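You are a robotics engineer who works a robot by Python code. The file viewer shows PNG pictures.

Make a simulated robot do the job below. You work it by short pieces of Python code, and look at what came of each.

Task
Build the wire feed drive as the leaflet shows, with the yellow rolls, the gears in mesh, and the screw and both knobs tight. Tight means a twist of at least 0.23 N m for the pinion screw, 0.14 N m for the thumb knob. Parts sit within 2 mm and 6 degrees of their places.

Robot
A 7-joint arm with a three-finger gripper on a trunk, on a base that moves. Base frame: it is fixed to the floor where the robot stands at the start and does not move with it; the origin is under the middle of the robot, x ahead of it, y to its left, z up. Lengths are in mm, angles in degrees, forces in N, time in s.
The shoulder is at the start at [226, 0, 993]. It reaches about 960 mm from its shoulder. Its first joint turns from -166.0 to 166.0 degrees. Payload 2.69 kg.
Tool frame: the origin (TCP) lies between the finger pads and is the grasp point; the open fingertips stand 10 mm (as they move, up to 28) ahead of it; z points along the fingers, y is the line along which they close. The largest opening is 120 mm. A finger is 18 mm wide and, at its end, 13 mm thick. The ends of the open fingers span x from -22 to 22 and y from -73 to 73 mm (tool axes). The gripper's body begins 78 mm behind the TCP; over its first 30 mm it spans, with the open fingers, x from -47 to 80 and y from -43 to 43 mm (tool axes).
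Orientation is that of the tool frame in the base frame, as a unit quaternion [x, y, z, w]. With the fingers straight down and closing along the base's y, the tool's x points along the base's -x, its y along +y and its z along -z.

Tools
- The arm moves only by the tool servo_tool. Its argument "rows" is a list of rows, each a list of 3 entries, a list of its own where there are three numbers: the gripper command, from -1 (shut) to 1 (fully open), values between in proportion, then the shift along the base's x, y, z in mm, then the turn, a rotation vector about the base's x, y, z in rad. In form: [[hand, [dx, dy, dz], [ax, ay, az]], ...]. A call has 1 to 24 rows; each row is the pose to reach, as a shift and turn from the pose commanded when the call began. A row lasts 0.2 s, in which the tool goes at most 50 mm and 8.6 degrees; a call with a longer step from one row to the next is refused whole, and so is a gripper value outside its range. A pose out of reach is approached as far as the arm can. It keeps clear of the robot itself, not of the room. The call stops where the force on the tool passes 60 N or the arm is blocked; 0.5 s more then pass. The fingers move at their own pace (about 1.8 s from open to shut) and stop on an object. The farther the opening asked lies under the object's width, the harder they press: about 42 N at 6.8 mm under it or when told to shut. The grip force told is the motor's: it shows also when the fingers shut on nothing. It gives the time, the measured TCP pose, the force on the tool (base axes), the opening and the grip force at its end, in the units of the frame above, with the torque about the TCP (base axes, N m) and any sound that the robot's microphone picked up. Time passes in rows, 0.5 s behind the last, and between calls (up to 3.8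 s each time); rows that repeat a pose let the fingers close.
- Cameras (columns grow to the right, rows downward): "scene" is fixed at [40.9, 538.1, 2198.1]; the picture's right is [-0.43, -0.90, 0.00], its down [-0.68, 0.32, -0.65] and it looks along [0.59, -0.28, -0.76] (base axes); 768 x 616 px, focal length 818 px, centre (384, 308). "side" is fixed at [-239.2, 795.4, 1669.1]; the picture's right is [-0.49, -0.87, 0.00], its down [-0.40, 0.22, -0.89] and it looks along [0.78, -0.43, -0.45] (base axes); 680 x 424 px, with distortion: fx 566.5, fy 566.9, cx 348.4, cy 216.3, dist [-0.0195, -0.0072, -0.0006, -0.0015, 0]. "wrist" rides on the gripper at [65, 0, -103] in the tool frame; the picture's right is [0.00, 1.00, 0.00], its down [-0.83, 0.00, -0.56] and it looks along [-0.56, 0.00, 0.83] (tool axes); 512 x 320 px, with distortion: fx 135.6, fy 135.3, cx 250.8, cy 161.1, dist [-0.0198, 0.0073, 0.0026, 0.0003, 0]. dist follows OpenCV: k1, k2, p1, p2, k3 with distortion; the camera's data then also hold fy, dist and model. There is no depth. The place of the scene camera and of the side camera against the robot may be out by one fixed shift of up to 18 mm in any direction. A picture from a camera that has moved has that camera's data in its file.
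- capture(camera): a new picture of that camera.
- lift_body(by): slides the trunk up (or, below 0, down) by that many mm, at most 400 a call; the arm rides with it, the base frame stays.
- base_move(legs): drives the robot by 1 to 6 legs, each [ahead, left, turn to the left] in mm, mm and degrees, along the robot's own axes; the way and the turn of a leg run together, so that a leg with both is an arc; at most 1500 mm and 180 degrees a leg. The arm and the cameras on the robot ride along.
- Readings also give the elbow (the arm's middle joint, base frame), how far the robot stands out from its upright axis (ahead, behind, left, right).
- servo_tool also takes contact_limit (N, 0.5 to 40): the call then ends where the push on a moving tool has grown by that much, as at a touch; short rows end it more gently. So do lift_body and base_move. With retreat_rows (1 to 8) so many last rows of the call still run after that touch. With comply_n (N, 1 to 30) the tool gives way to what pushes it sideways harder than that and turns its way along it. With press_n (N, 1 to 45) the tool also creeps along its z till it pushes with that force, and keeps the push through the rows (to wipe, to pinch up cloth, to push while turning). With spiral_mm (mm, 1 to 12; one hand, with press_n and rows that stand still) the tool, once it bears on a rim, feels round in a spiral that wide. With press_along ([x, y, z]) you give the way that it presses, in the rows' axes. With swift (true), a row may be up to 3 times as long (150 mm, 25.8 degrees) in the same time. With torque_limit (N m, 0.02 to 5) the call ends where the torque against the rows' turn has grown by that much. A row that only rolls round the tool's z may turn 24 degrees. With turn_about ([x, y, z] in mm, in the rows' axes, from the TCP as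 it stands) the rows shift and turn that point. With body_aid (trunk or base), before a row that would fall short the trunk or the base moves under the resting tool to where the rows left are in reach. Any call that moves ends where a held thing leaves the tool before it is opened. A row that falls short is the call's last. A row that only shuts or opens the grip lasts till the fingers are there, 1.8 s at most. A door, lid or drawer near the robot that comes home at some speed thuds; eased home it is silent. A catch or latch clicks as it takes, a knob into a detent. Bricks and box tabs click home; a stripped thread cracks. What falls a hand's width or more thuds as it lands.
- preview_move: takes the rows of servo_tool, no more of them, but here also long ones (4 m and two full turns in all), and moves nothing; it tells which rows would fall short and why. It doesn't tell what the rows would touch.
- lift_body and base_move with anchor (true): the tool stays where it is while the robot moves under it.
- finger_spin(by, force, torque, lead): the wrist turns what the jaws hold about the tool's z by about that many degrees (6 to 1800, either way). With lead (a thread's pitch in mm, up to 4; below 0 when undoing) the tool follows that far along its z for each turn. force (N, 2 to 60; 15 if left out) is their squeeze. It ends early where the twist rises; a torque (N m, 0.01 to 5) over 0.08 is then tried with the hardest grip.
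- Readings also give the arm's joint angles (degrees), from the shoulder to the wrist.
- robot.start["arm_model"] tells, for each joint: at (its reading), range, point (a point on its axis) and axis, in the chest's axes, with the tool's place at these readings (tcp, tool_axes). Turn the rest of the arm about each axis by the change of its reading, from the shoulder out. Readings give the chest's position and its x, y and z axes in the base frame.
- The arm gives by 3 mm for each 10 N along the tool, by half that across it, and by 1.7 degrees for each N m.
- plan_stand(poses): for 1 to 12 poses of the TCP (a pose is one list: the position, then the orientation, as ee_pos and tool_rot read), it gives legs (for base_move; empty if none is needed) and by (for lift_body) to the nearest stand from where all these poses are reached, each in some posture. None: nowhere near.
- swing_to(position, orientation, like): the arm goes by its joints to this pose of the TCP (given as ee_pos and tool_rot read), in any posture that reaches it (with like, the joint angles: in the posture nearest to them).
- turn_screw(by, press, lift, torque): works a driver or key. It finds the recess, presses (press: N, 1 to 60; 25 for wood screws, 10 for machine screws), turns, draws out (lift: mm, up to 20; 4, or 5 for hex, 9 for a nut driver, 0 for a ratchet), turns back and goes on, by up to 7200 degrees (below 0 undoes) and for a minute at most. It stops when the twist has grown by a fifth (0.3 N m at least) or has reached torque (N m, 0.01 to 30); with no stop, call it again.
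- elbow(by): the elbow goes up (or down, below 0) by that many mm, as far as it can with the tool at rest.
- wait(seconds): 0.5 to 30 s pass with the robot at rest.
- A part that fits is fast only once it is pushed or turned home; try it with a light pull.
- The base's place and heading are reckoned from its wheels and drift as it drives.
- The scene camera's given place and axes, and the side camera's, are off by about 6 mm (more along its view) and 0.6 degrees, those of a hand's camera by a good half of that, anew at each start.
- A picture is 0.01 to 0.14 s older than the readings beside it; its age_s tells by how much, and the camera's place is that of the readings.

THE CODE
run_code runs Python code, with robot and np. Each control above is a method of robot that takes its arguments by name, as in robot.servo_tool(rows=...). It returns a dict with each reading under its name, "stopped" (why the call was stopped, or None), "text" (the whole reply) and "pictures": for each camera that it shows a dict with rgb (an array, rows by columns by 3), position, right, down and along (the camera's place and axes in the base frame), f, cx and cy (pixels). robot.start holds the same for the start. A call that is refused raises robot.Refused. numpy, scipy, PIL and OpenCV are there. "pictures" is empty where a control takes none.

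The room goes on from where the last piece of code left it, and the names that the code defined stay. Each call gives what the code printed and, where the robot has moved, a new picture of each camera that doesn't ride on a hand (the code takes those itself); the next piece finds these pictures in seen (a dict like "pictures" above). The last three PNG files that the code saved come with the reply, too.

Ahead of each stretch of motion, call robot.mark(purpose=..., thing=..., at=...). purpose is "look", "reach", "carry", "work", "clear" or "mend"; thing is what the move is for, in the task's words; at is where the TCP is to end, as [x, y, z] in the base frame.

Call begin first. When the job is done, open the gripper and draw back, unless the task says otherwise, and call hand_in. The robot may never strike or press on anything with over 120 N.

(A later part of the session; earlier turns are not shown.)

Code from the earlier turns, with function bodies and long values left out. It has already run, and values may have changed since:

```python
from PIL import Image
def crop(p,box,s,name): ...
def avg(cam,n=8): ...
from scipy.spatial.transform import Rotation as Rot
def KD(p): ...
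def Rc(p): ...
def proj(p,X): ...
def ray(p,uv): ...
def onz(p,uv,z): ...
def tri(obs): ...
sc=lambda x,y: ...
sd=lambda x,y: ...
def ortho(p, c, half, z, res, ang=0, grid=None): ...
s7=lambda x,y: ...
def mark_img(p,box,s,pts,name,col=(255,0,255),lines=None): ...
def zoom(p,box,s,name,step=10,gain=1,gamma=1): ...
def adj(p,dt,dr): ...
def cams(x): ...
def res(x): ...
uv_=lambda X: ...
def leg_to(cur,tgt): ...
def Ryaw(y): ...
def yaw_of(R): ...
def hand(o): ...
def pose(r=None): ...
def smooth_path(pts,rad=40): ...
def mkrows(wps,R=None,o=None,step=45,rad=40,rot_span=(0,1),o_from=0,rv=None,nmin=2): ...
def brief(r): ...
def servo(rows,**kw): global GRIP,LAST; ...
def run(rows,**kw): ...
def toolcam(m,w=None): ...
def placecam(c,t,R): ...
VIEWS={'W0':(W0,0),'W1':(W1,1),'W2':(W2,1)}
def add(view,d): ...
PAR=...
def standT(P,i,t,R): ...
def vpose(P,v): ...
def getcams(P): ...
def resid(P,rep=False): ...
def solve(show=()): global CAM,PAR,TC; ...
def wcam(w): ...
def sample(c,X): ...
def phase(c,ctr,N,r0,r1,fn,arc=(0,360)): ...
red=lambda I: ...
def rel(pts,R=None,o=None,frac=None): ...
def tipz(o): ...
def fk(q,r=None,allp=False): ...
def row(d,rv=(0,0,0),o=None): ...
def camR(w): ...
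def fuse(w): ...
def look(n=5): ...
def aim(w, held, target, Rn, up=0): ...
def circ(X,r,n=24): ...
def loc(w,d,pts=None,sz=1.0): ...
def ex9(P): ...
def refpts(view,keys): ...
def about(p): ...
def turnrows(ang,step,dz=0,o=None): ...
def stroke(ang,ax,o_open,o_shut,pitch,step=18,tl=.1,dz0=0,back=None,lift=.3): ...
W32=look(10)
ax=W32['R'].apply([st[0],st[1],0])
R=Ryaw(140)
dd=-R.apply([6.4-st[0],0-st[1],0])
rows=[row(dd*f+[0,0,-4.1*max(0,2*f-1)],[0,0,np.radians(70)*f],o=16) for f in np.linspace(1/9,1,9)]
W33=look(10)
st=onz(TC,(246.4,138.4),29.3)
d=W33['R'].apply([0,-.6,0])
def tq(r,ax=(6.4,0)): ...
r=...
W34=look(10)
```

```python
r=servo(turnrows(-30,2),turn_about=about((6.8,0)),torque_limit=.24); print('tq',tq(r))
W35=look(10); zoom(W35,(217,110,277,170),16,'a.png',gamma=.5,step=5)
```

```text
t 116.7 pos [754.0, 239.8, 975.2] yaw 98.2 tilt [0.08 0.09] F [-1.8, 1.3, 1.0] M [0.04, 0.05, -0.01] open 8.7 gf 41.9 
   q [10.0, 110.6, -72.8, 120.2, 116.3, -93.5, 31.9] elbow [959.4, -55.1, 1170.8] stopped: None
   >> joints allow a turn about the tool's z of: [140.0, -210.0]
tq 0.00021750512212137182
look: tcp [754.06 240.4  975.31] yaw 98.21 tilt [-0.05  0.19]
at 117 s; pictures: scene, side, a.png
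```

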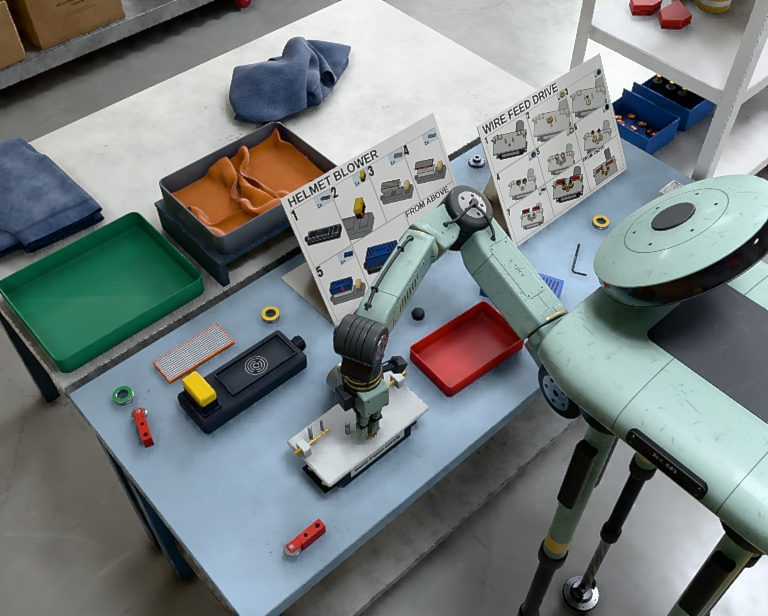

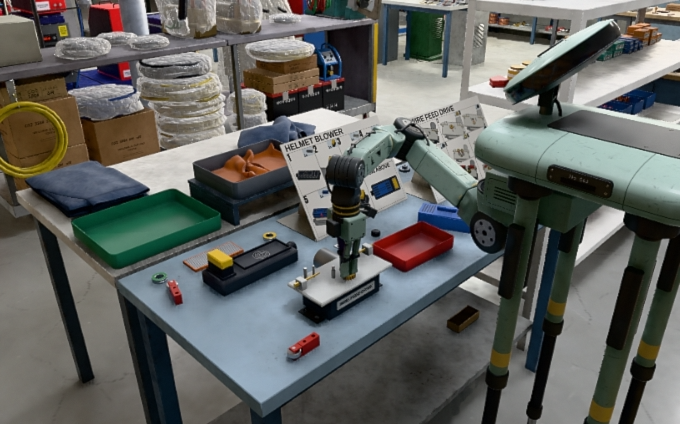

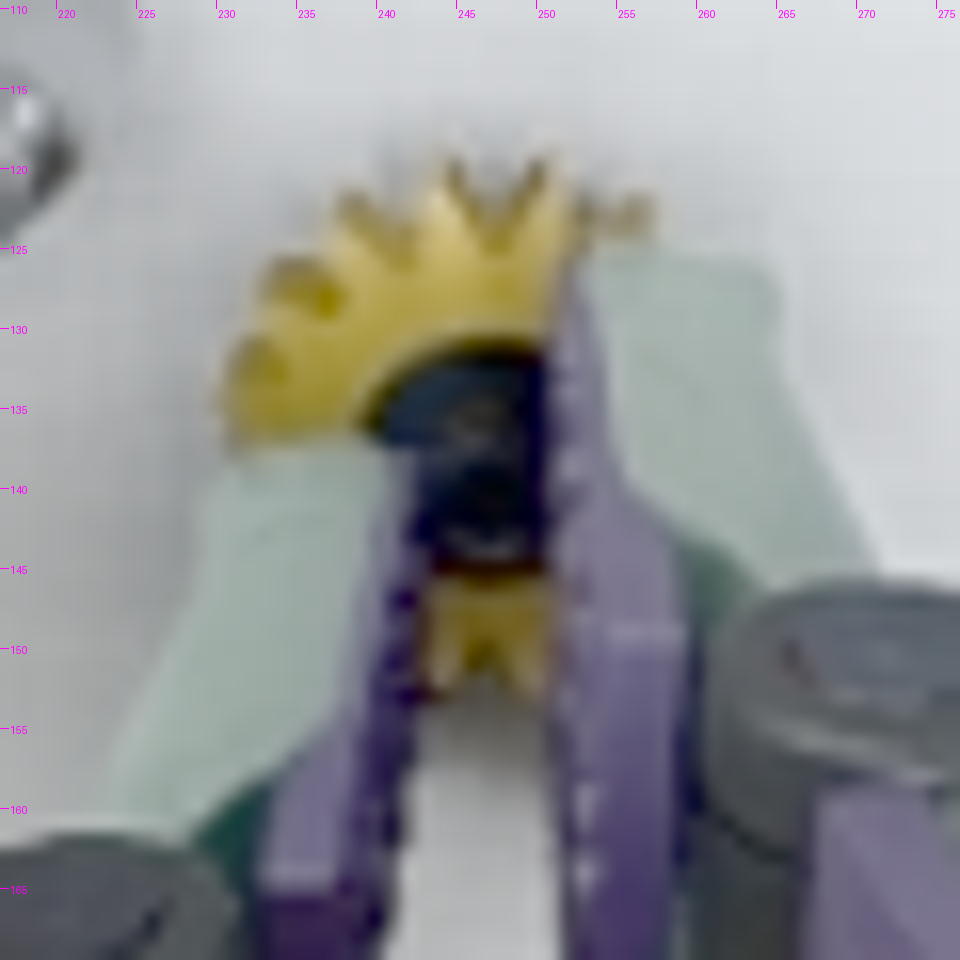

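```python
log=[]
for i in range(8):
    r=servo(turnrows(-2,1),turn_about=about((6.6,0)),torque_limit=.45); log.append((yaw_of(pose()[1]),tq(r),r['opening']))
    if r['stopped'] or tq(r)>.33 or r['opening']>9.3: break
print(np.array(log))
```

```text
t 117.2 pos [754.2, 239.9, 975.2] yaw 96.5 tilt [-0.09  0.08] F [-2.1, 1.6, -0.9] M [0.04, 0.09, 0.05] open 8.7 gf 41.8 
   q [10.2, 110.7, -72.9, 120.2, 116.5, -93.2, 33.5] elbow [961.6, -55.0, 1175.1] stopped: None
   >> joints allow a turn about the tool's z of: [140.0, -210.0]
t 117.9 pos [754.4, 239.8, 975.1] yaw 94.3 tilt [-0.08  0.08] F [-1.1, 0.3, 0.6] M [-0.01, -0.09, 0.09] open 8.7 gf 41.8 
   q [10.2, 111.1, -73.1, 120.2, 116.6, -93.0, 35.6] elbow [958.0, -57.2, 1173.5] stopped: None
   >> joints allow a turn about the tool's z of: [140.0, -210.0]
t 118.6 pos [753.3, 239.5, 975.6] yaw 92.4 tilt [-0.16 -0.17] F [-2.5, -2.2, 0.9] M [-0.05, 0.08, 0.11] open 8.7 gf 42.4 
   q [9.3, 108.5, -71.8, 120.0, 115.3, -95.6, 38.5] elbow [965.2, -50.3, 1162.1] stopped: None
   >> joints allow a turn about the tool's z of: [140.0, -210.0]
t 119.3 pos [753.5, 239.5, 975.6] yaw 90.3 tilt [-0.24 -0.24] F [-1.4, -2.2, -0.2] M [-0.04, -0.03, 0.22] open 8.7 gf 42.4 
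   q [9.3, 108.8, -72.0, 119.7, 115.6, -95.6, 40.3] elbow [964.3, -48.1, 1162.5] stopped: None
   >> joints allow a turn about the tool's z of: [140.0, -220.0]
t 119.8 pos [753.7, 239.4, 975.6] yaw 88.7 tilt [-0.16 -0.16] F [-1.2, -3.2, 0.3] M [-0.09, 0.0, 0.25] open 9.2 gf 41.9 
   q [9.4, 109.0, -72.0, 119.8, 115.7, -95.3, 41.9] elbow [962.9, -49.5, 1159.5] stopped: None
   >> joints allow a turn about the tool's z of: [130.0, -220.0]
t 120.4 pos [755.3, 240.9, 975.0] yaw 86.8 tilt [-0.1  -0.56] F [-1.4, -2.8, -0.1] M [0.0, 0.0, 0.26] open 9.2 gf 42.0 
   q [9.4, 109.3, -72.2, 119.7, 115.9, -95.2, 43.6] elbow [963.9, -49.5, 1165.6] stopped: None
   >> joints allow a turn about the tool's z of: [130.0, -220.0]
t 121.0 pos [755.4, 240.7, 975.0] yaw 84.7 tilt [-0.01 -0.32] F [-0.8, -2.8, 0.3] M [-0.07, 0.03, 0.25] open 9.2 gf 41.9 
   q [9.6, 109.6, -72.3, 119.9, 115.9, -94.8, 45.7] elbow [963.8, -50.5, 1166.7] stopped: None
   >> joints allow a turn about the tool's z of: [130.0, -220.0]
t 121.5 pos [755.6, 240.6, 975.0] yaw 82.9 tilt [-0.11 -0.4 ] F [-0.6, -2.8, 1.3] M [-0.1, -0.04, 0.29] open 9.2 gf 42.0 
   q [9.6, 109.9, -72.5, 119.8, 116.2, -94.7, 47.4] elbow [963.0, -53.0, 1165.5] stopped: None
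   >> joints allow a turn about the tool's z of: [130.0, -220.0]
[[96.49  0.06  8.7 ]
 [94.3   0.1   8.7 ]
 [92.43  0.13  8.7 ]
 [90.32  0.23  8.7 ]
 [88.7   0.26  9.2 ]
 [86.76  0.27  9.2 ]
 [84.73  0.25  9.2 ]
 [82.87  0.29  9.2 ]]
at 121 s; pictures: scene, side
```

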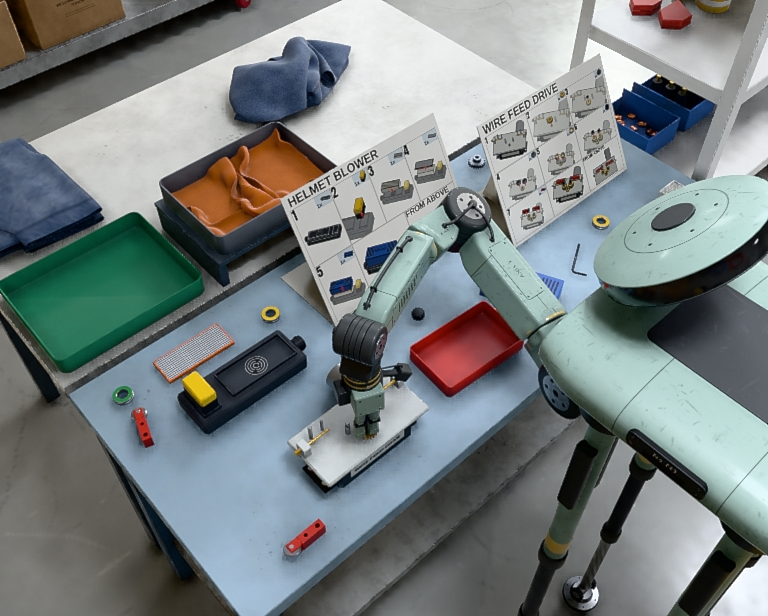

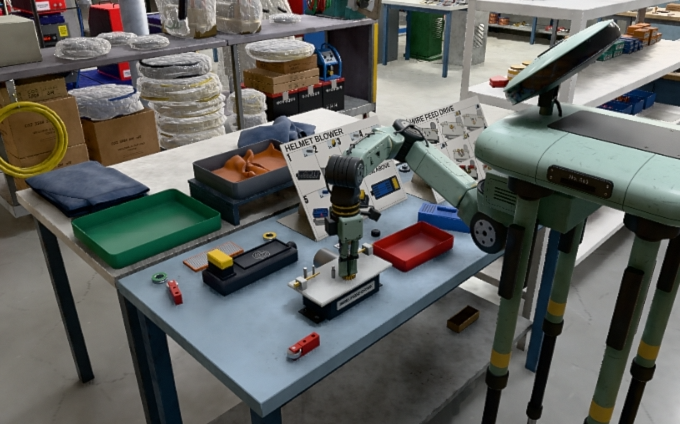

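```python
log=[]
r=servo([row([0,0,-z]) for z in (2,4,6,8,9)],contact_limit=28); log.append((yaw_of(pose()[1]),tq(r),r['opening'],r['force'][2]))
for i in range(4):
    r=servo(turnrows(-2,1),turn_about=about((6.6,0)),torque_limit=.3); log.append((yaw_of(pose()[1]),tq(r),r['opening'],r['force'][2]))
    if r['stopped'] or tq(r)>.36 or r['opening']>9.7: break
print(np.array(log))
W36=look(10); zoom(W36,(217,110,277,170),16,'a.png',gamma=.5,step=5)
```

```text
t 122.7 pos [755.6, 240.5, 975.0] yaw 82.5 tilt [-0.1  -0.24] F [1.0, -3.7, 22.5] M [-0.2, -0.05, 0.19] open 9.2 gf 41.8 
   q [9.7, 109.6, -72.6, 119.7, 116.0, -94.6, 47.6] elbow [961.0, -53.6, 1167.0] stopped: None
   >> joints allow a turn about the tool's z of: [130.0, -220.0]
t 123.4 pos [755.3, 239.5, 974.2] yaw 80.5 tilt [ 0.06 -0.25] F [0.9, -5.0, 21.9] M [-0.17, -0.01, 0.24] open 9.7 gf 42.2 
   q [9.8, 109.9, -72.7, 119.7, 116.2, -94.4, 49.5] elbow [959.0, -52.5, 1169.7] stopped: None
   >> joints allow a turn about the tool's z of: [130.0, -230.0]
t 124.1 pos [755.5, 239.2, 974.0] yaw 78.4 tilt [0. 0.] F [-1.4, -5.3, 22.0] M [-0.23, 0.07, 0.2] open 9.7 gf 42.4 
   q [10.0, 110.1, -72.8, 119.9, 116.2, -94.1, 51.5] elbow [961.7, -56.4, 1169.1] stopped: None
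   >> joints allow a turn about the tool's z of: [120.0, -230.0]
t 124.7 pos [755.6, 239.1, 973.9] yaw 76.8 tilt [-0.11 -0.23] F [-0.3, -3.9, 20.0] M [-0.24, 0.04, 0.2] open 9.7 gf 41.9 
   q [10.1, 110.3, -72.9, 119.9, 116.3, -93.9, 53.1] elbow [964.1, -54.1, 1168.0] stopped: None
   >> joints allow a turn about the tool's z of: [120.0, -230.0]
t 125.4 pos [756.1, 239.1, 974.0] yaw 74.5 tilt [-0.02 -0.16] F [-0.3, -5.9, 22.6] M [-0.21, 0.04, 0.22] open 9.7 gf 41.6 
   q [10.2, 110.6, -73.1, 119.9, 116.4, -93.6, 55.1] elbow [959.7, -55.4, 1170.6] stopped: None
   >> joints allow a turn about the tool's z of: [120.0, -230.0]
[[82.46  0.18  9.2  22.5 ]
 [80.51  0.23  9.7  21.9 ]
 [78.39  0.2   9.7  22.  ]
 [76.76  0.2   9.7  20.  ]
 [74.47  0.21  9.7  22.6 ]]
look: tcp [755.69 239.04 974.57] yaw 74.61 tilt [-0.07 -0.04]
at 125 s; pictures: scene, side, a.png
```

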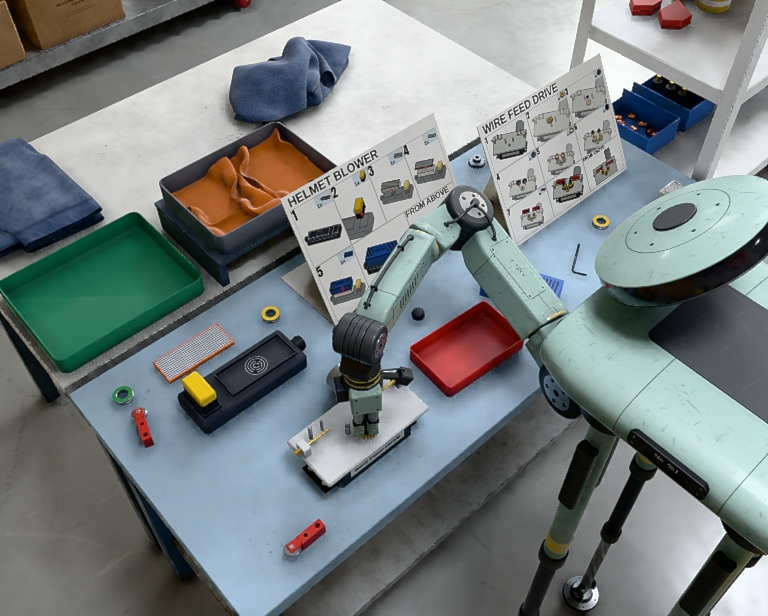

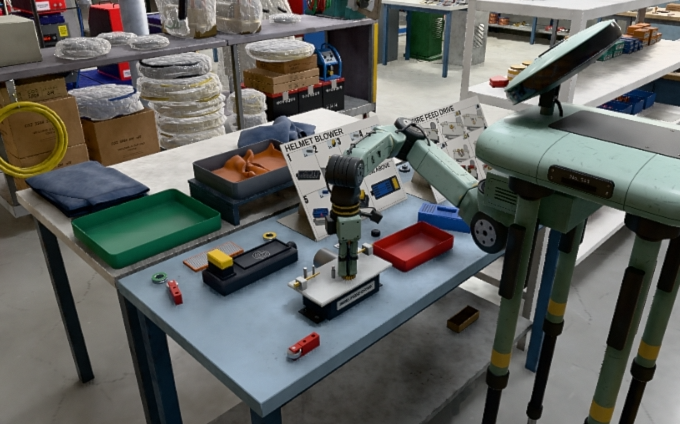

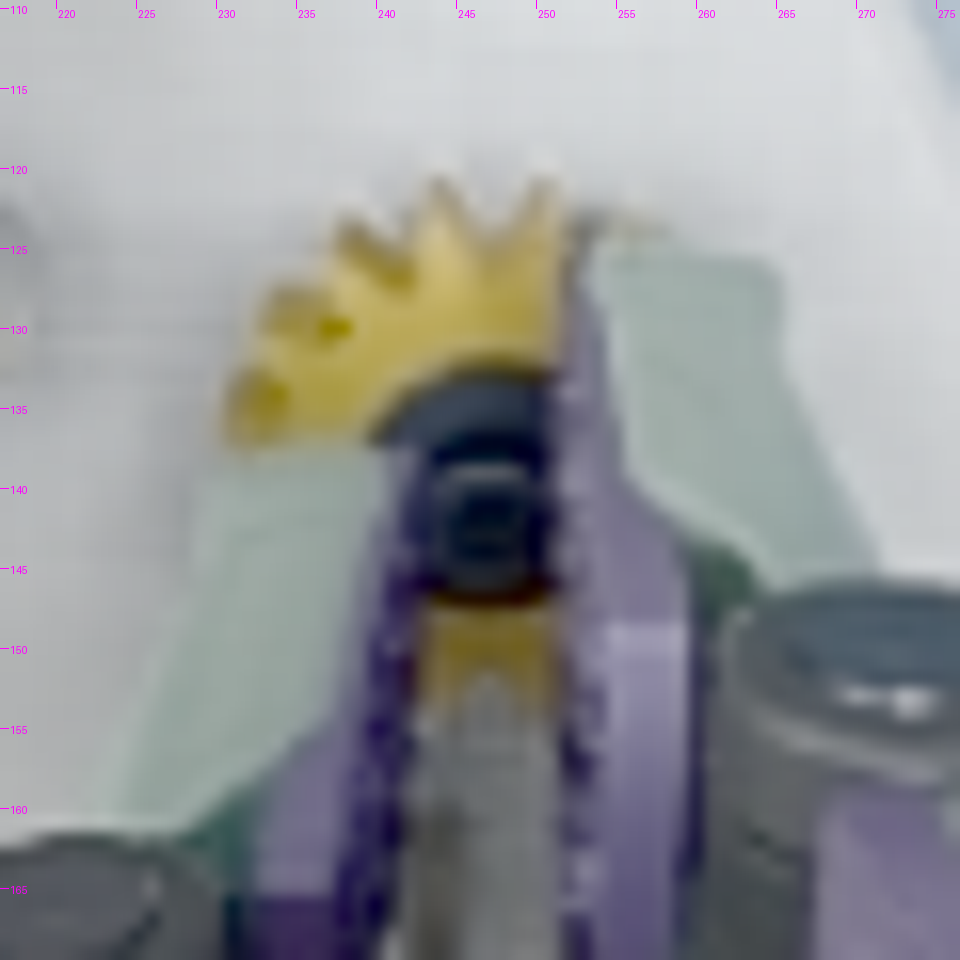

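```python
dd=-Ryaw(95).apply([-13,0,0])
rows=[row([0,0,5]),row([0,0,9]),row([0,0,9],o=16)]+[row(dd*f+[0,0,9.3 if f<1 else 9],[0,0,np.radians(21)*f],o=16) for f in (1/3,2/3,1)]
r=servo(rows,turn_about=about((6.6,0)))
W37=look(10); zoom(W37,(217,115,277,175),16,'a.png',gamma=.5,step=5)
```

```text
t 127.2 pos [756.5, 227.2, 974.8] yaw 95.1 tilt [-0.01  0.16] F [0.0, -0.3, -0.2] M [0.02, -0.01, 0.01] open 16.2 gf 0.0 
   q [11.0, 107.1, -70.0, 122.1, 115.1, -96.8, 36.6] elbow [970.4, -57.1, 1153.8] stopped: None
   >> joints allow a turn about the tool's z of: [140.0, -210.0]
look: tcp [756.89 227.21 975.43] yaw 95.22 tilt [-0.09  0.32]
at 127 s; pictures: scene, side, a.png
```

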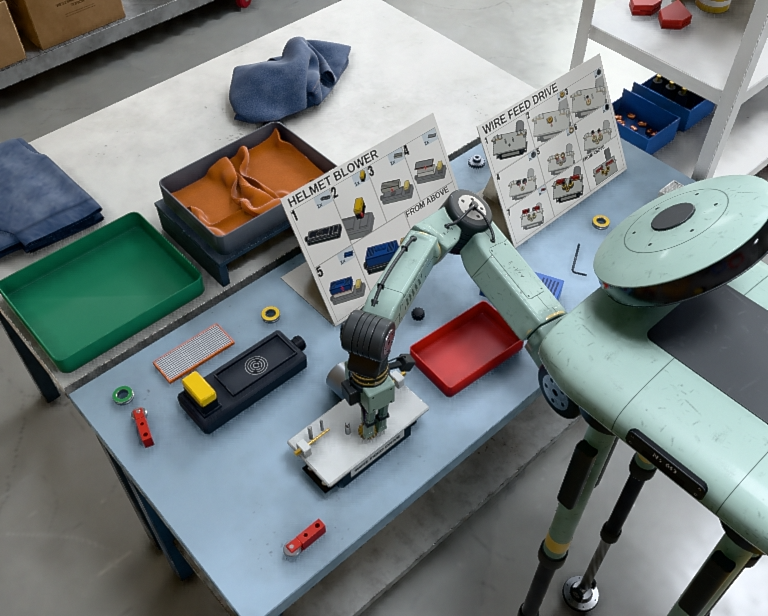

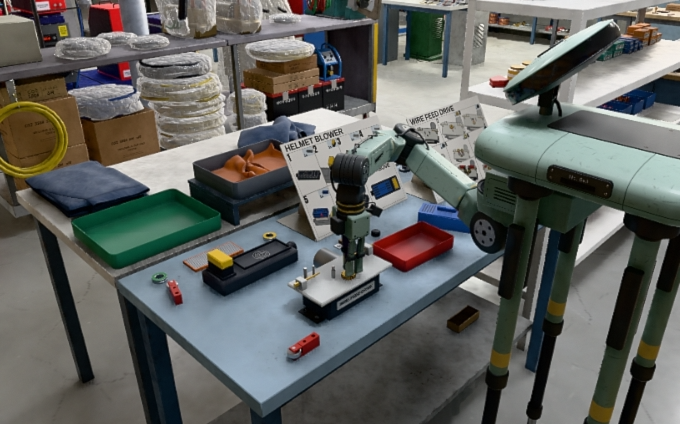

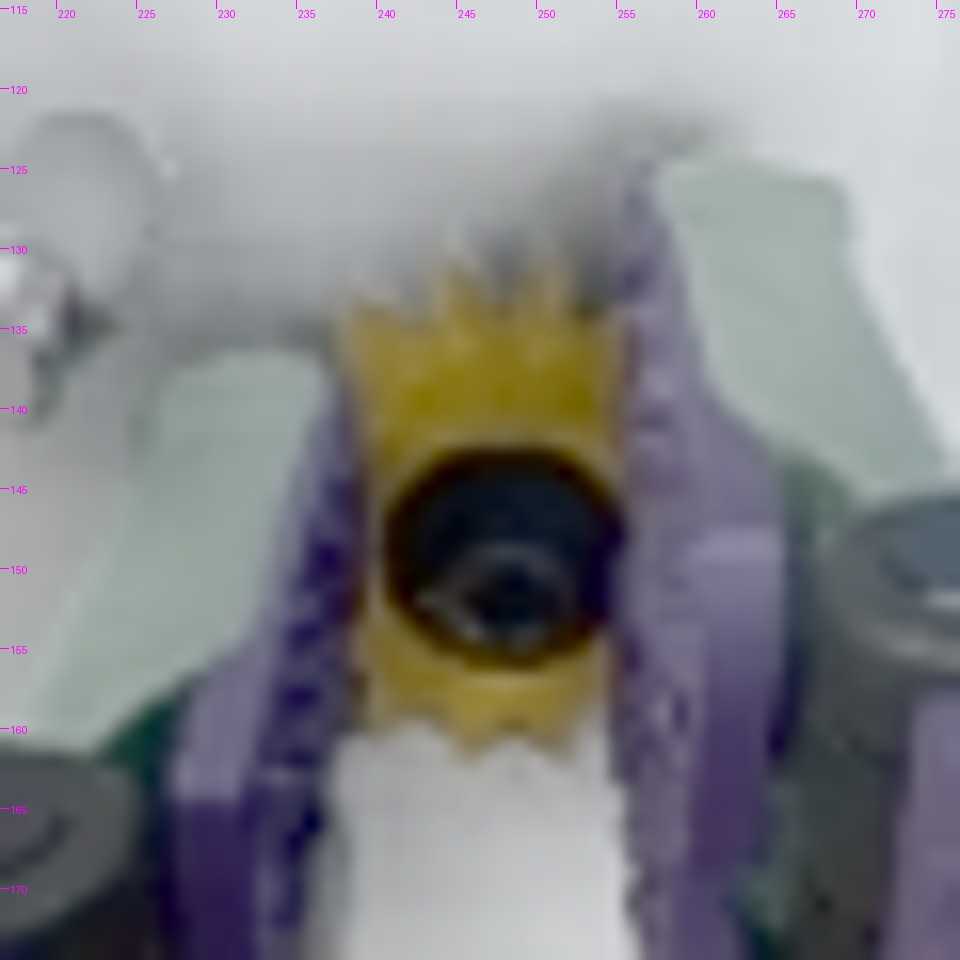

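```python
st=onz(TC,(248.1,149.3),29.6); print(st)
d=W37['R'].apply([0,.5,0]); d[2]=-.3
r=servo([row(d,o=0)]*2); log=[(yaw_of(pose()[1]),tq(r,(-6.6,0)),r['opening'])]
if r['opening']>7.5:
    for i in range(6):
        r=servo(turnrows(-3,1.5),turn_about=about((-6.6,0)),torque_limit=.45); log.append((yaw_of(pose()[1]),tq(r,(-6.6,0)),r['opening']))
        if r['stopped'] or log[-1][1]>.35 or r['opening']>9.5 or r['opening']<7.5: break
print(np.array(log))
```

```text
[-6.56  0.82 29.6 ]
t 128.3 pos [755.5, 226.7, 974.8] yaw 95.1 tilt [-0.08  0.08] F [-0.5, -1.8, -0.4] M [-0.13, 0.05, -0.03] open 8.8 gf 41.5 
   q [10.8, 107.1, -70.1, 122.2, 115.1, -96.7, 36.8] elbow [968.2, -60.0, 1152.6] stopped: None
   >> joints allow a turn about the tool's z of: [140.0, -210.0]
t 129.0 pos [755.1, 226.6, 974.8] yaw 92.2 tilt [ 0.08 -0.08] F [-1.1, -0.7, 0.6] M [-0.01, 0.0, 0.15] open 8.8 gf 41.3 
   q [11.0, 107.5, -70.3, 122.2, 115.4, -96.4, 39.5] elbow [967.9, -58.0, 1156.0] stopped: None
   >> joints allow a turn about the tool's z of: [140.0, -220.0]
t 129.6 pos [755.7, 226.8, 975.5] yaw 89.7 tilt [-0.08 -0.08] F [-1.8, -1.1, 0.5] M [-0.01, 0.05, 0.22] open 8.8 gf 42.0 
   q [11.2, 108.5, -70.8, 122.0, 116.0, -95.6, 41.6] elbow [967.3, -62.8, 1161.2] stopped: None
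   >> joints allow a turn about the tool's z of: [130.0, -220.0]
t 130.2 pos [755.4, 226.9, 975.5] yaw 86.8 tilt [-0.17 -0.16] F [-0.8, 0.2, 0.2] M [0.0, 0.02, 0.25] open 9.3 gf 41.9 
   q [11.4, 108.9, -71.0, 122.0, 116.3, -95.1, 44.4] elbow [964.9, -61.5, 1161.1] stopped: None
   >> joints allow a turn about the tool's z of: [130.0, -220.0]
t 130.9 pos [753.9, 227.1, 974.4] yaw 83.4 tilt [-0.16  0.01] F [-0.1, -0.9, 0.4] M [0.01, -0.04, 0.27] open 9.3 gf 42.0 
   q [11.5, 109.4, -71.2, 122.1, 116.6, -94.6, 47.5] elbow [964.2, -62.3, 1166.6] stopped: None
   >> joints allow a turn about the tool's z of: [130.0, -220.0]
t 131.6 pos [753.6, 227.1, 974.4] yaw 80.8 tilt [-0.32  0.03] F [-0.1, -0.4, 0.2] M [0.01, 0.05, 0.21] open 9.7 gf 41.9 
   q [11.6, 109.8, -71.3, 122.1, 116.8, -94.3, 50.1] elbow [963.4, -65.2, 1168.2] stopped: None
   >> joints allow a turn about the tool's z of: [120.0, -230.0]
[[95.11 -0.03  8.8 ]
 [92.19  0.14  8.8 ]
 [89.68  0.21  8.8 ]
 [86.76  0.24  9.3 ]
 [83.43  0.27  9.3 ]
 [80.76  0.21  9.7 ]]
at 132 s; pictures: scene, side
```

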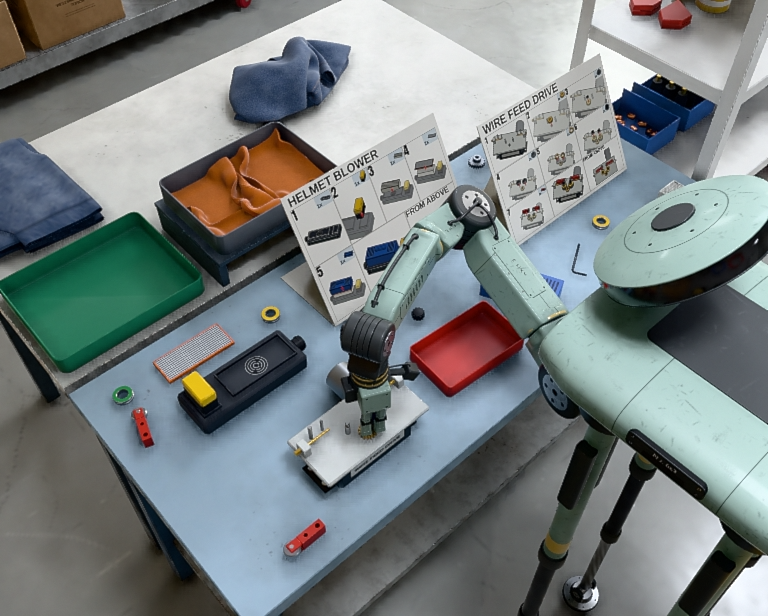

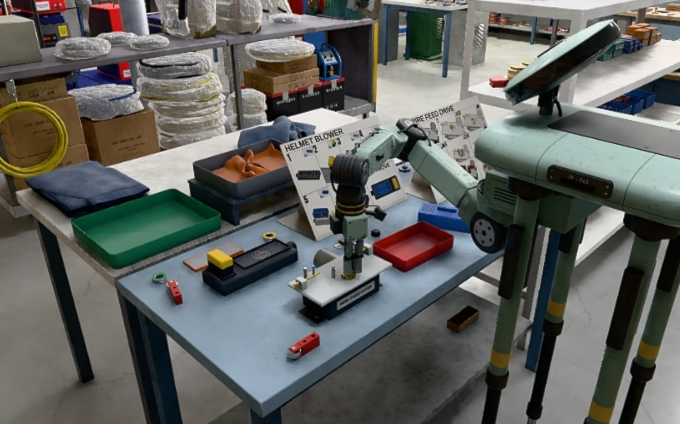

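```python
AX=(-6.6,0); log=[]
r=servo([row([0,0,-z],[0,0,np.radians(a)]) for z,a in ((3,1),(6,2),(9,4),(11,6),(12,8),(12.5,10),(13,11.5))],turn_about=about(AX)); log.append((yaw_of(pose()[1]),tq(r,AX),r['opening'],r['force'][2],r['ee_pos'][2]))
for a in (5,2,2,2):
    r=servo(turnrows(-a,2.5),turn_about=about(AX),torque_limit=.55); log.append((yaw_of(pose()[1]),tq(r,AX),r['opening'],r['force'][2],r['ee_pos'][2]))
    if r['stopped'] or log[-1][1]>.36 or r['opening']>9.5 or r['opening']<7.5: break
print(np.array(log))
```

```text
t 133.3 pos [754.9, 226.4, 973.8] yaw 91.1 tilt [-0.    0.49] F [1.7, -1.8, 28.6] M [0.17, -0.05, -0.1] open 8.7 gf 41.2 
   q [11.2, 107.5, -70.4, 122.4, 115.0, -95.9, 40.6] elbow [970.7, -61.5, 1154.9] stopped: None
   >> joints allow a turn about the tool's z of: [140.0, -220.0]
t 133.9 pos [754.4, 226.5, 973.7] yaw 87.1 tilt [-0.07  0.41] F [3.5, -3.6, 30.2] M [0.09, -0.09, 0.26] open 8.8 gf 41.6 
   q [11.5, 108.5, -71.1, 122.5, 115.5, -94.7, 44.2] elbow [968.8, -60.8, 1158.9] stopped: None
   >> joints allow a turn about the tool's z of: [130.0, -220.0]
t 134.5 pos [753.7, 228.1, 974.2] yaw 85.1 tilt [0.04 0.97] F [1.8, -2.2, 28.8] M [0.13, -0.05, 0.27] open 8.8 gf 42.0 
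   q [11.8, 108.7, -71.0, 122.8, 115.5, -94.3, 46.2] elbow [964.0, -65.1, 1163.2] stopped: None
   >> joints allow a turn about the tool's z of: [130.0, -220.0]
t 135.1 pos [753.5, 228.3, 974.2] yaw 83.0 tilt [0.03 0.49] F [1.1, -1.6, 30.4] M [0.1, -0.07, 0.23] open 8.8 gf 41.7 
   q [11.6, 109.1, -71.4, 122.4, 115.9, -94.3, 48.1] elbow [965.2, -65.3, 1164.1] stopped: None
   >> joints allow a turn about the tool's z of: [130.0, -220.0]
t 135.6 pos [753.3, 228.2, 974.0] yaw 81.1 tilt [0.06 0.81] F [0.9, -1.5, 28.2] M [0.14, -0.07, 0.14] open 9.6 gf 41.8 
   q [11.8, 109.3, -71.3, 122.8, 115.7, -93.8, 50.0] elbow [968.7, -66.1, 1163.8] stopped: None
   >> joints allow a turn about the tool's z of: [130.0, -230.0]
[[ 91.13  -0.09   8.7   28.6  973.8 ]
 [ 87.08   0.28   8.8   30.2  973.7 ]
 [ 85.06   0.28   8.8   28.8  974.2 ]
 [ 83.03   0.24   8.8   30.4  974.2 ]
 [ 81.08   0.15   9.6   28.2  974.  ]]
at 136 s; pictures: scene, side
```

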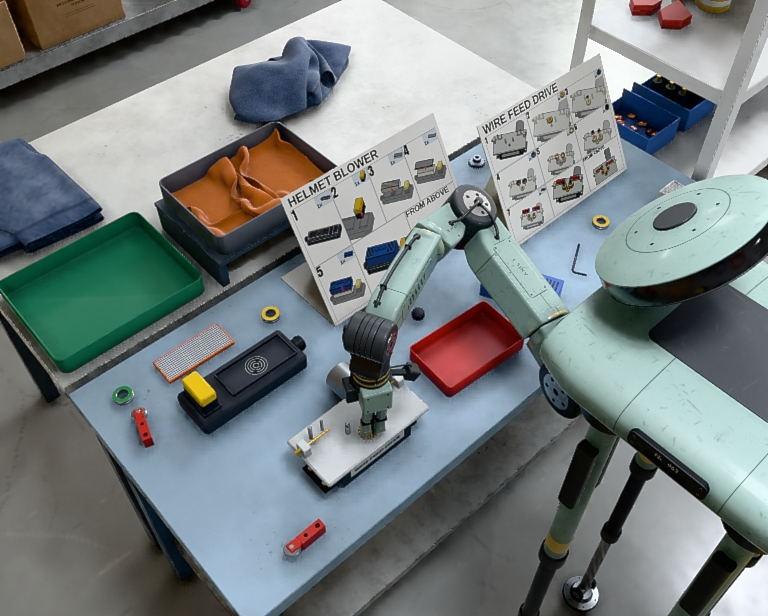

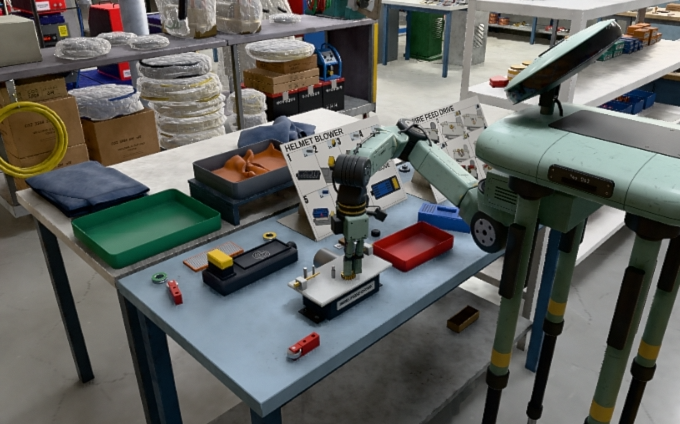

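```python
robot.mark(purpose='clear',thing='pinion screw',at=[754,228,1020])
r=servo([row([0,0,7]),row([0,0,12.5]),row([0,0,12.5],o=16),row([0,0,22],o=16)])
if abs(r['force'][2])<3:
    robot.mark(purpose='reach',thing='gear',at=[970,-588,902])
    p0=pose()[0]; g=PAR['Xgear1']; print(g)
    rows=mkrows([[p0[0],p0[1],1035],[960,-110,1025],[g[0],g[1],1010],[g[0],g[1],925]],Ryaw(16),o=32,o_from=.08,rad=70,rot_span=(.06,1),step=49); print(len(rows))
    run(rows)
W38=look(10); zoom(W38,(0,0,512,320),3,'a.png',step=50); zoom(W38,(212,100,292,180),14,'b.png',gamma=.7,step=5)
```

```text
t 137.0 pos [752.2, 227.2, 984.2] yaw 80.8 tilt [0. 0.] F [0.4, 0.5, 0.8] M [0.0, 0.01, -0.01] open 15.9 gf 0.1 
   q [11.3, 110.1, -70.3, 121.5, 117.3, -95.3, 50.2] elbow [966.1, -63.0, 1171.5] stopped: None
   >> joints allow a turn about the tool's z of: [130.0, -230.0]
[ 969.14 -586.43  880.18]
21
t 141.7 pos [970.2, -585.9, 924.0] yaw 16.0 tilt [-0.03  0.23] F [0.4, 0.0, 0.3] M [0.01, 0.0, 0.01] open 31.9 gf 0.0 
   q [112.1, 99.2, -82.0, 82.8, 98.4, -99.0, -28.0] elbow [629.1, -478.7, 1099.5] stopped: None
   >> joints allow a turn about the tool's z of: [200.0, -140.0]
look: tcp [ 969.83 -586.07  923.92] yaw 15.90 tilt [0.27 0.16]
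at 142 s; pictures: scene, side, a.png, b.png
```

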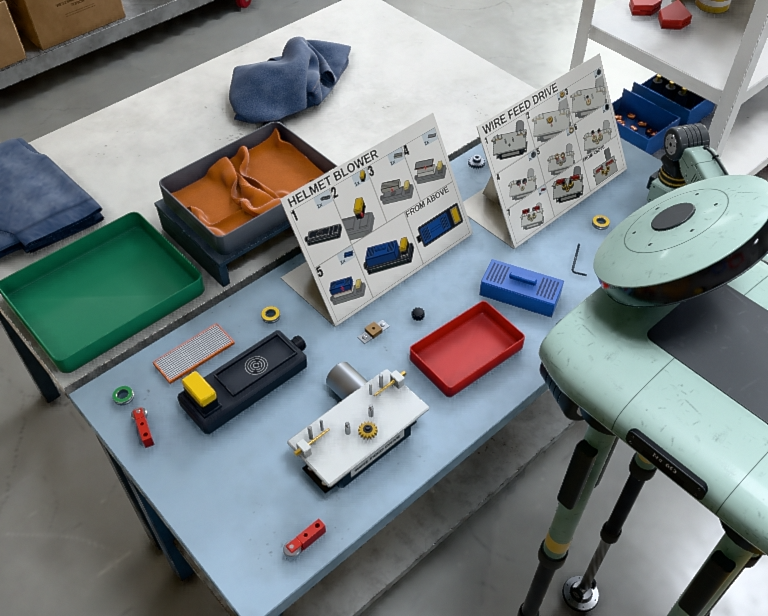

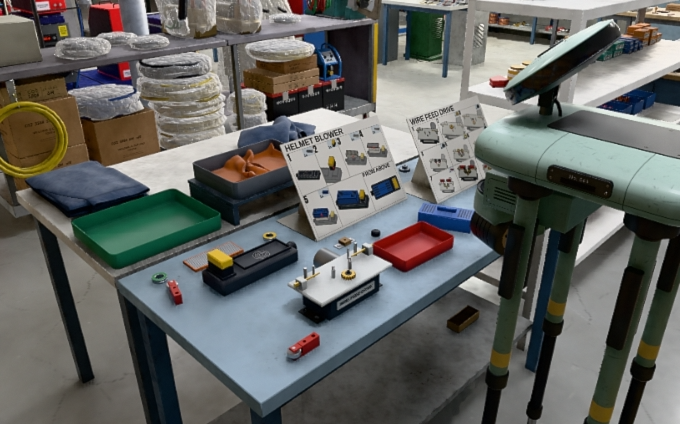

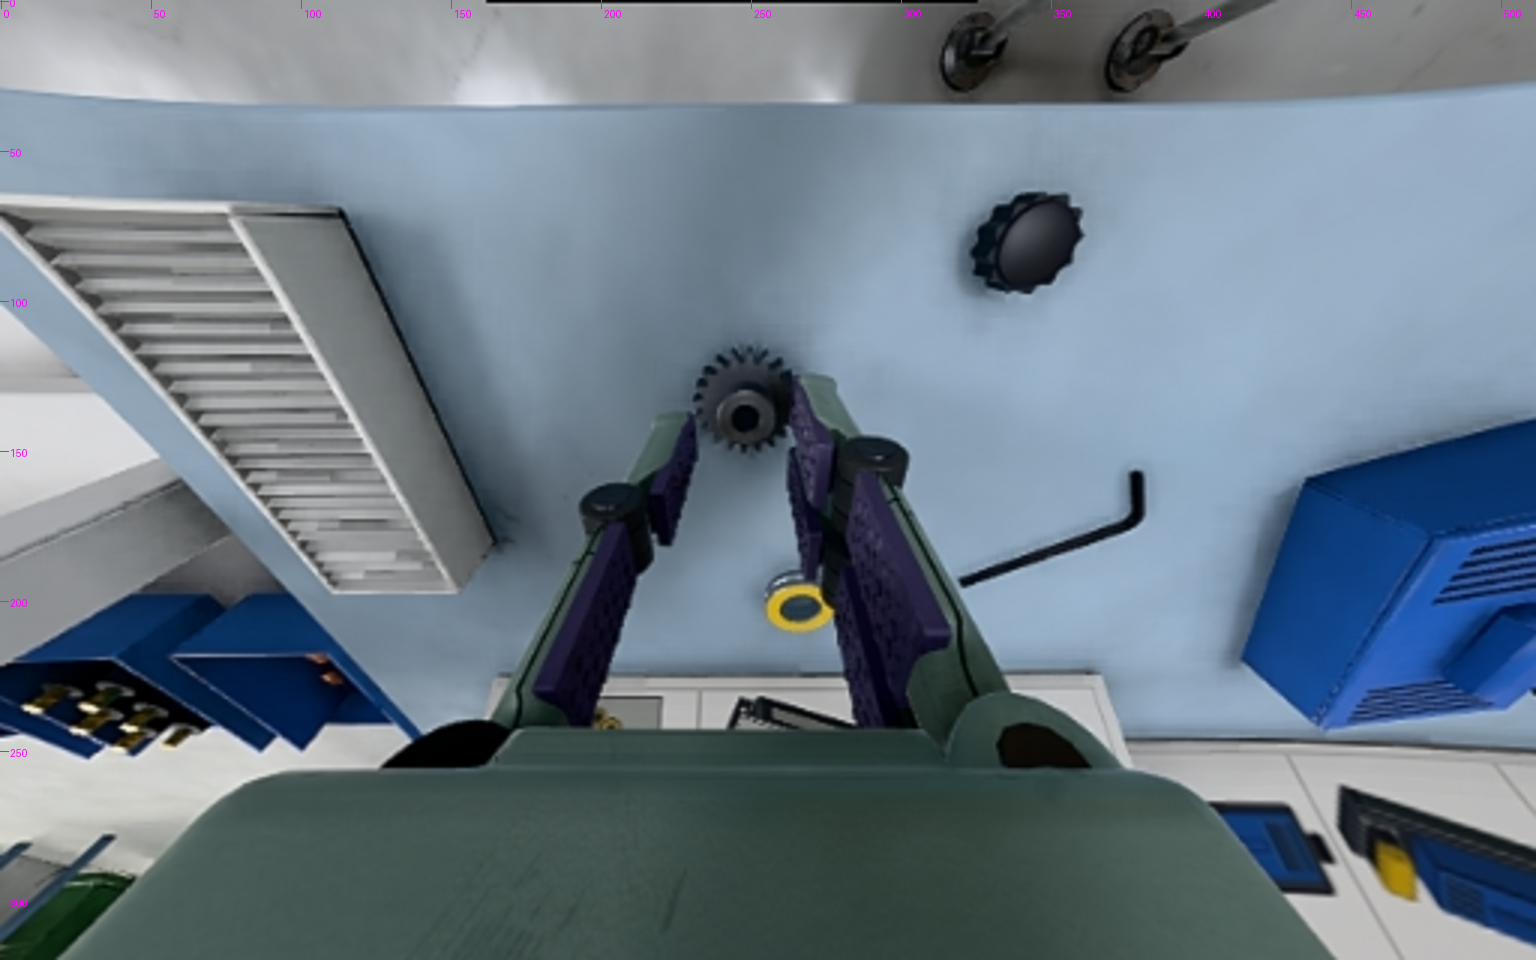

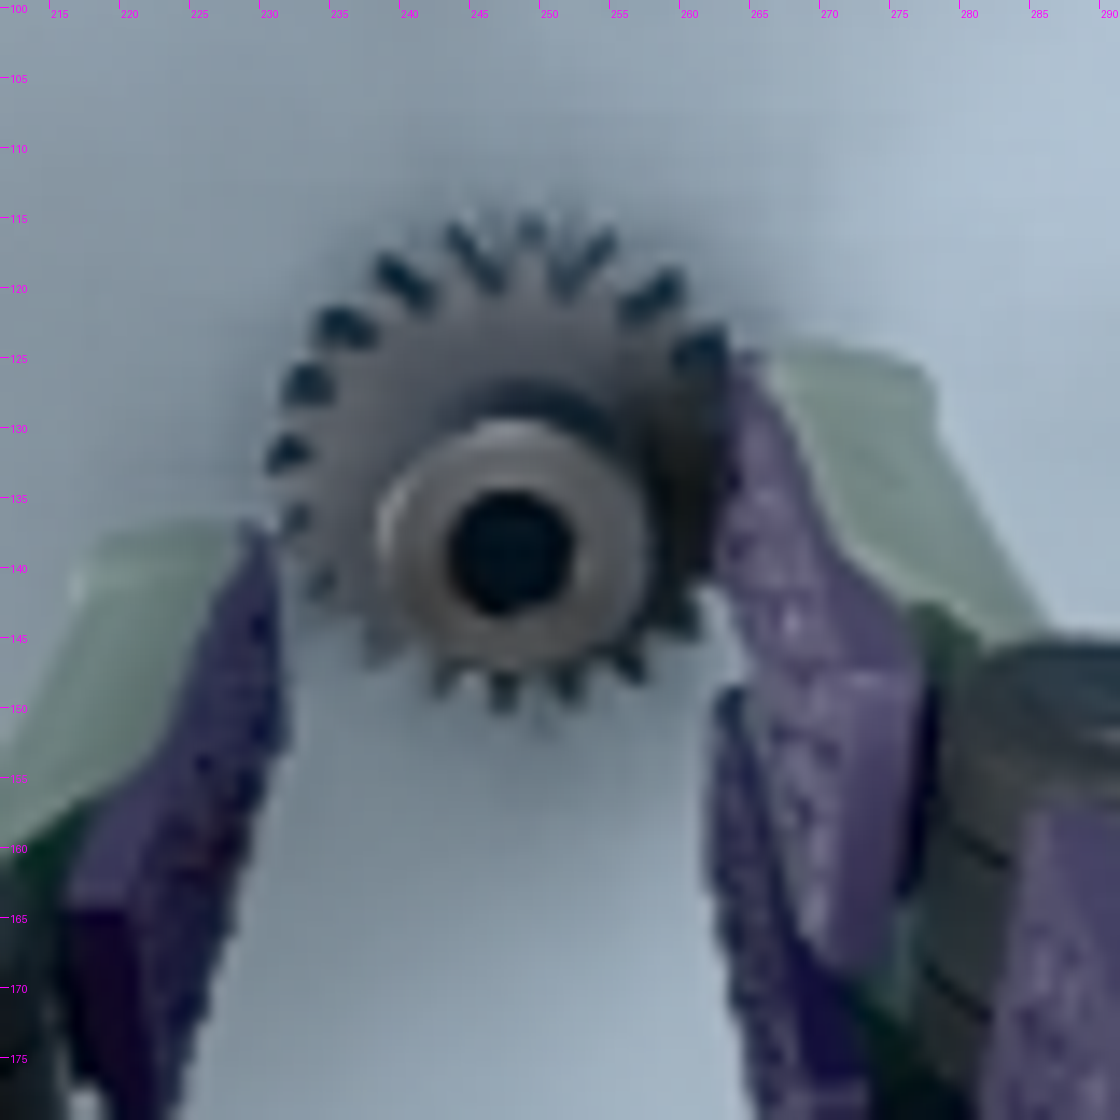

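```python
im=Image.new('RGB',(1500,900)); im.paste(zoom(W38,(315,55,370,105),10,None,gamma=.6,step=5),(0,0)); im.paste(zoom(W38,(245,180,290,220),12,None,step=5),(560,0)); im.paste(zoom(W38,(310,150,390,230),5,None),(1100,0)); im.paste(zoom(W38,(150,215,380,255),6.5,None),(0,520)); im.save('a.png')
VIEWS['W38']=(W38,1)
add('W38',{'gear1':(248,138.8),'roll2':(266.4,202.3),'keyend':(319.3,193.7),'keyshort':(378.5,156.6),'leafBL':(366.3,224.3),'leafBR':(165.7,224.5)})
solve(('gear1','roll2','knob2','gear2','leafTL','leafTR','leafBL','leafBR','l1TR'))
c=CAM['W38']; g=PAR['Xgear1'].copy(); g[2]=870.5
im=Image.new('RGB',(1500,750)); im.paste(ortho(c,g,25,870.5,1/15,ang=1e-6,grid=5),(0,0)); im.paste(ortho(c,g,25,PAR['Xgear1'][2],1/15,ang=1e-6,grid=5),(750,0)); im.save('b.png')
```

```text
S rms 0.23 [('leafBL', [-0.9, 0.0])]
D rms 0.22 []
W0 rms 0.25 []
W1 rms 0.34 [('leafBL', [-0.6, -0.8])]
W2 rms 0.28 [('pinL1', [-0.1, 0.8])]
W3 rms 0.09 []
W6 rms 0.11 []
W9 rms 0.17 []
W10 rms 0.18 []
W14 rms 0.22 []
W38 rms 0.16 []
pads rms 0.60
m [-1.15  3.36  3.55 -0.1   0.15 -0.12] +- [0.31 0.23 0.48 0.08 0.09 0.08]
zt [860.51] +- [0.43]
fing [    8.53    12.96    47.81 10995.29     1.11] +- [0.12 0.14 0.35 0.   0.21]
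eW0 [-0.01  0.    0.31 -0.07 -0.17  0.01] +- [0.5  0.5  0.5  0.09 0.12 0.13]
st0 [-2.59  0.44  0.1 ] +- [1.34 1.69 0.18]
eW1 [ 0.34  0.68 -0.52  0.11 -0.04  0.05] +- [0.47 0.56 0.55 0.13 0.12 0.12]
eW2 [-1.04 -0.37  0.86 -0.06  0.04  0.12] +- [0.39 0.36 0.5  0.11 0.1  0.09]
tz120 [9.61] +- [0.48]
tz55.6 [26.53] +- [0.59]
Xgear2 [1402.04 -369.44  878.26] +- [4.8  3.34 3.96]
Xgear1 [ 969.78 -585.58  880.44] +- [0.77 0.62 1.17]
XleafTL [1235.2  -249.17 1128.05] +- [3.5  2.43 2.67]
XleafTR [1356.13 -655.49 1123.12] +- [4.54 4.1  3.21]
XleafBR [1214.52 -699.92  860.86] +- [1.88 1.38 1.  ]
XleafBL [1096.1  -294.8   863.38] +- [1.   1.02 0.9 ]
Xknob2 [ 888.98 -514.47  874.83] +- [0.78 1.11 1.47]
Xroll2 [1078.13 -523.79  871.1 ] +- [1.08 0.75 1.08]
Xl1TR [1328.74 -194.15 1118.42] +- [3.93 2.41 2.85]
eW3 [ 0.02  0.4   0.02 -0.    0.01 -0.06] +- [0.43 0.46 0.42 0.12 0.12 0.1 ]
eW6 [ 0.31 -0.14  0.03 -0.02 -0.02  0.02] +- [0.35 0.32 0.44 0.13 0.13 0.12]
eW9 [-0.37 -0.22 -0.09  0.01  0.   -0.04] +- [0.34 0.32 0.39 0.13 0.13 0.13]
eW10 [ 0.09  0.08 -0.11 -0.   -0.01 -0.02] +- [0.41 0.39 0.46 0.13 0.13 0.13]
eW14 [ 0.74 -0.11 -0.37 -0.07 -0.   -0.12] +- [0.4  0.42 0.45 0.12 0.11 0.1 ]
eW38 [-0.22 -0.22 -0.13 -0.03  0.03 -0.11] +- [0.45 0.48 0.45 0.11 0.12 0.12]
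at 142 s; pictures: a.png, b.png
```

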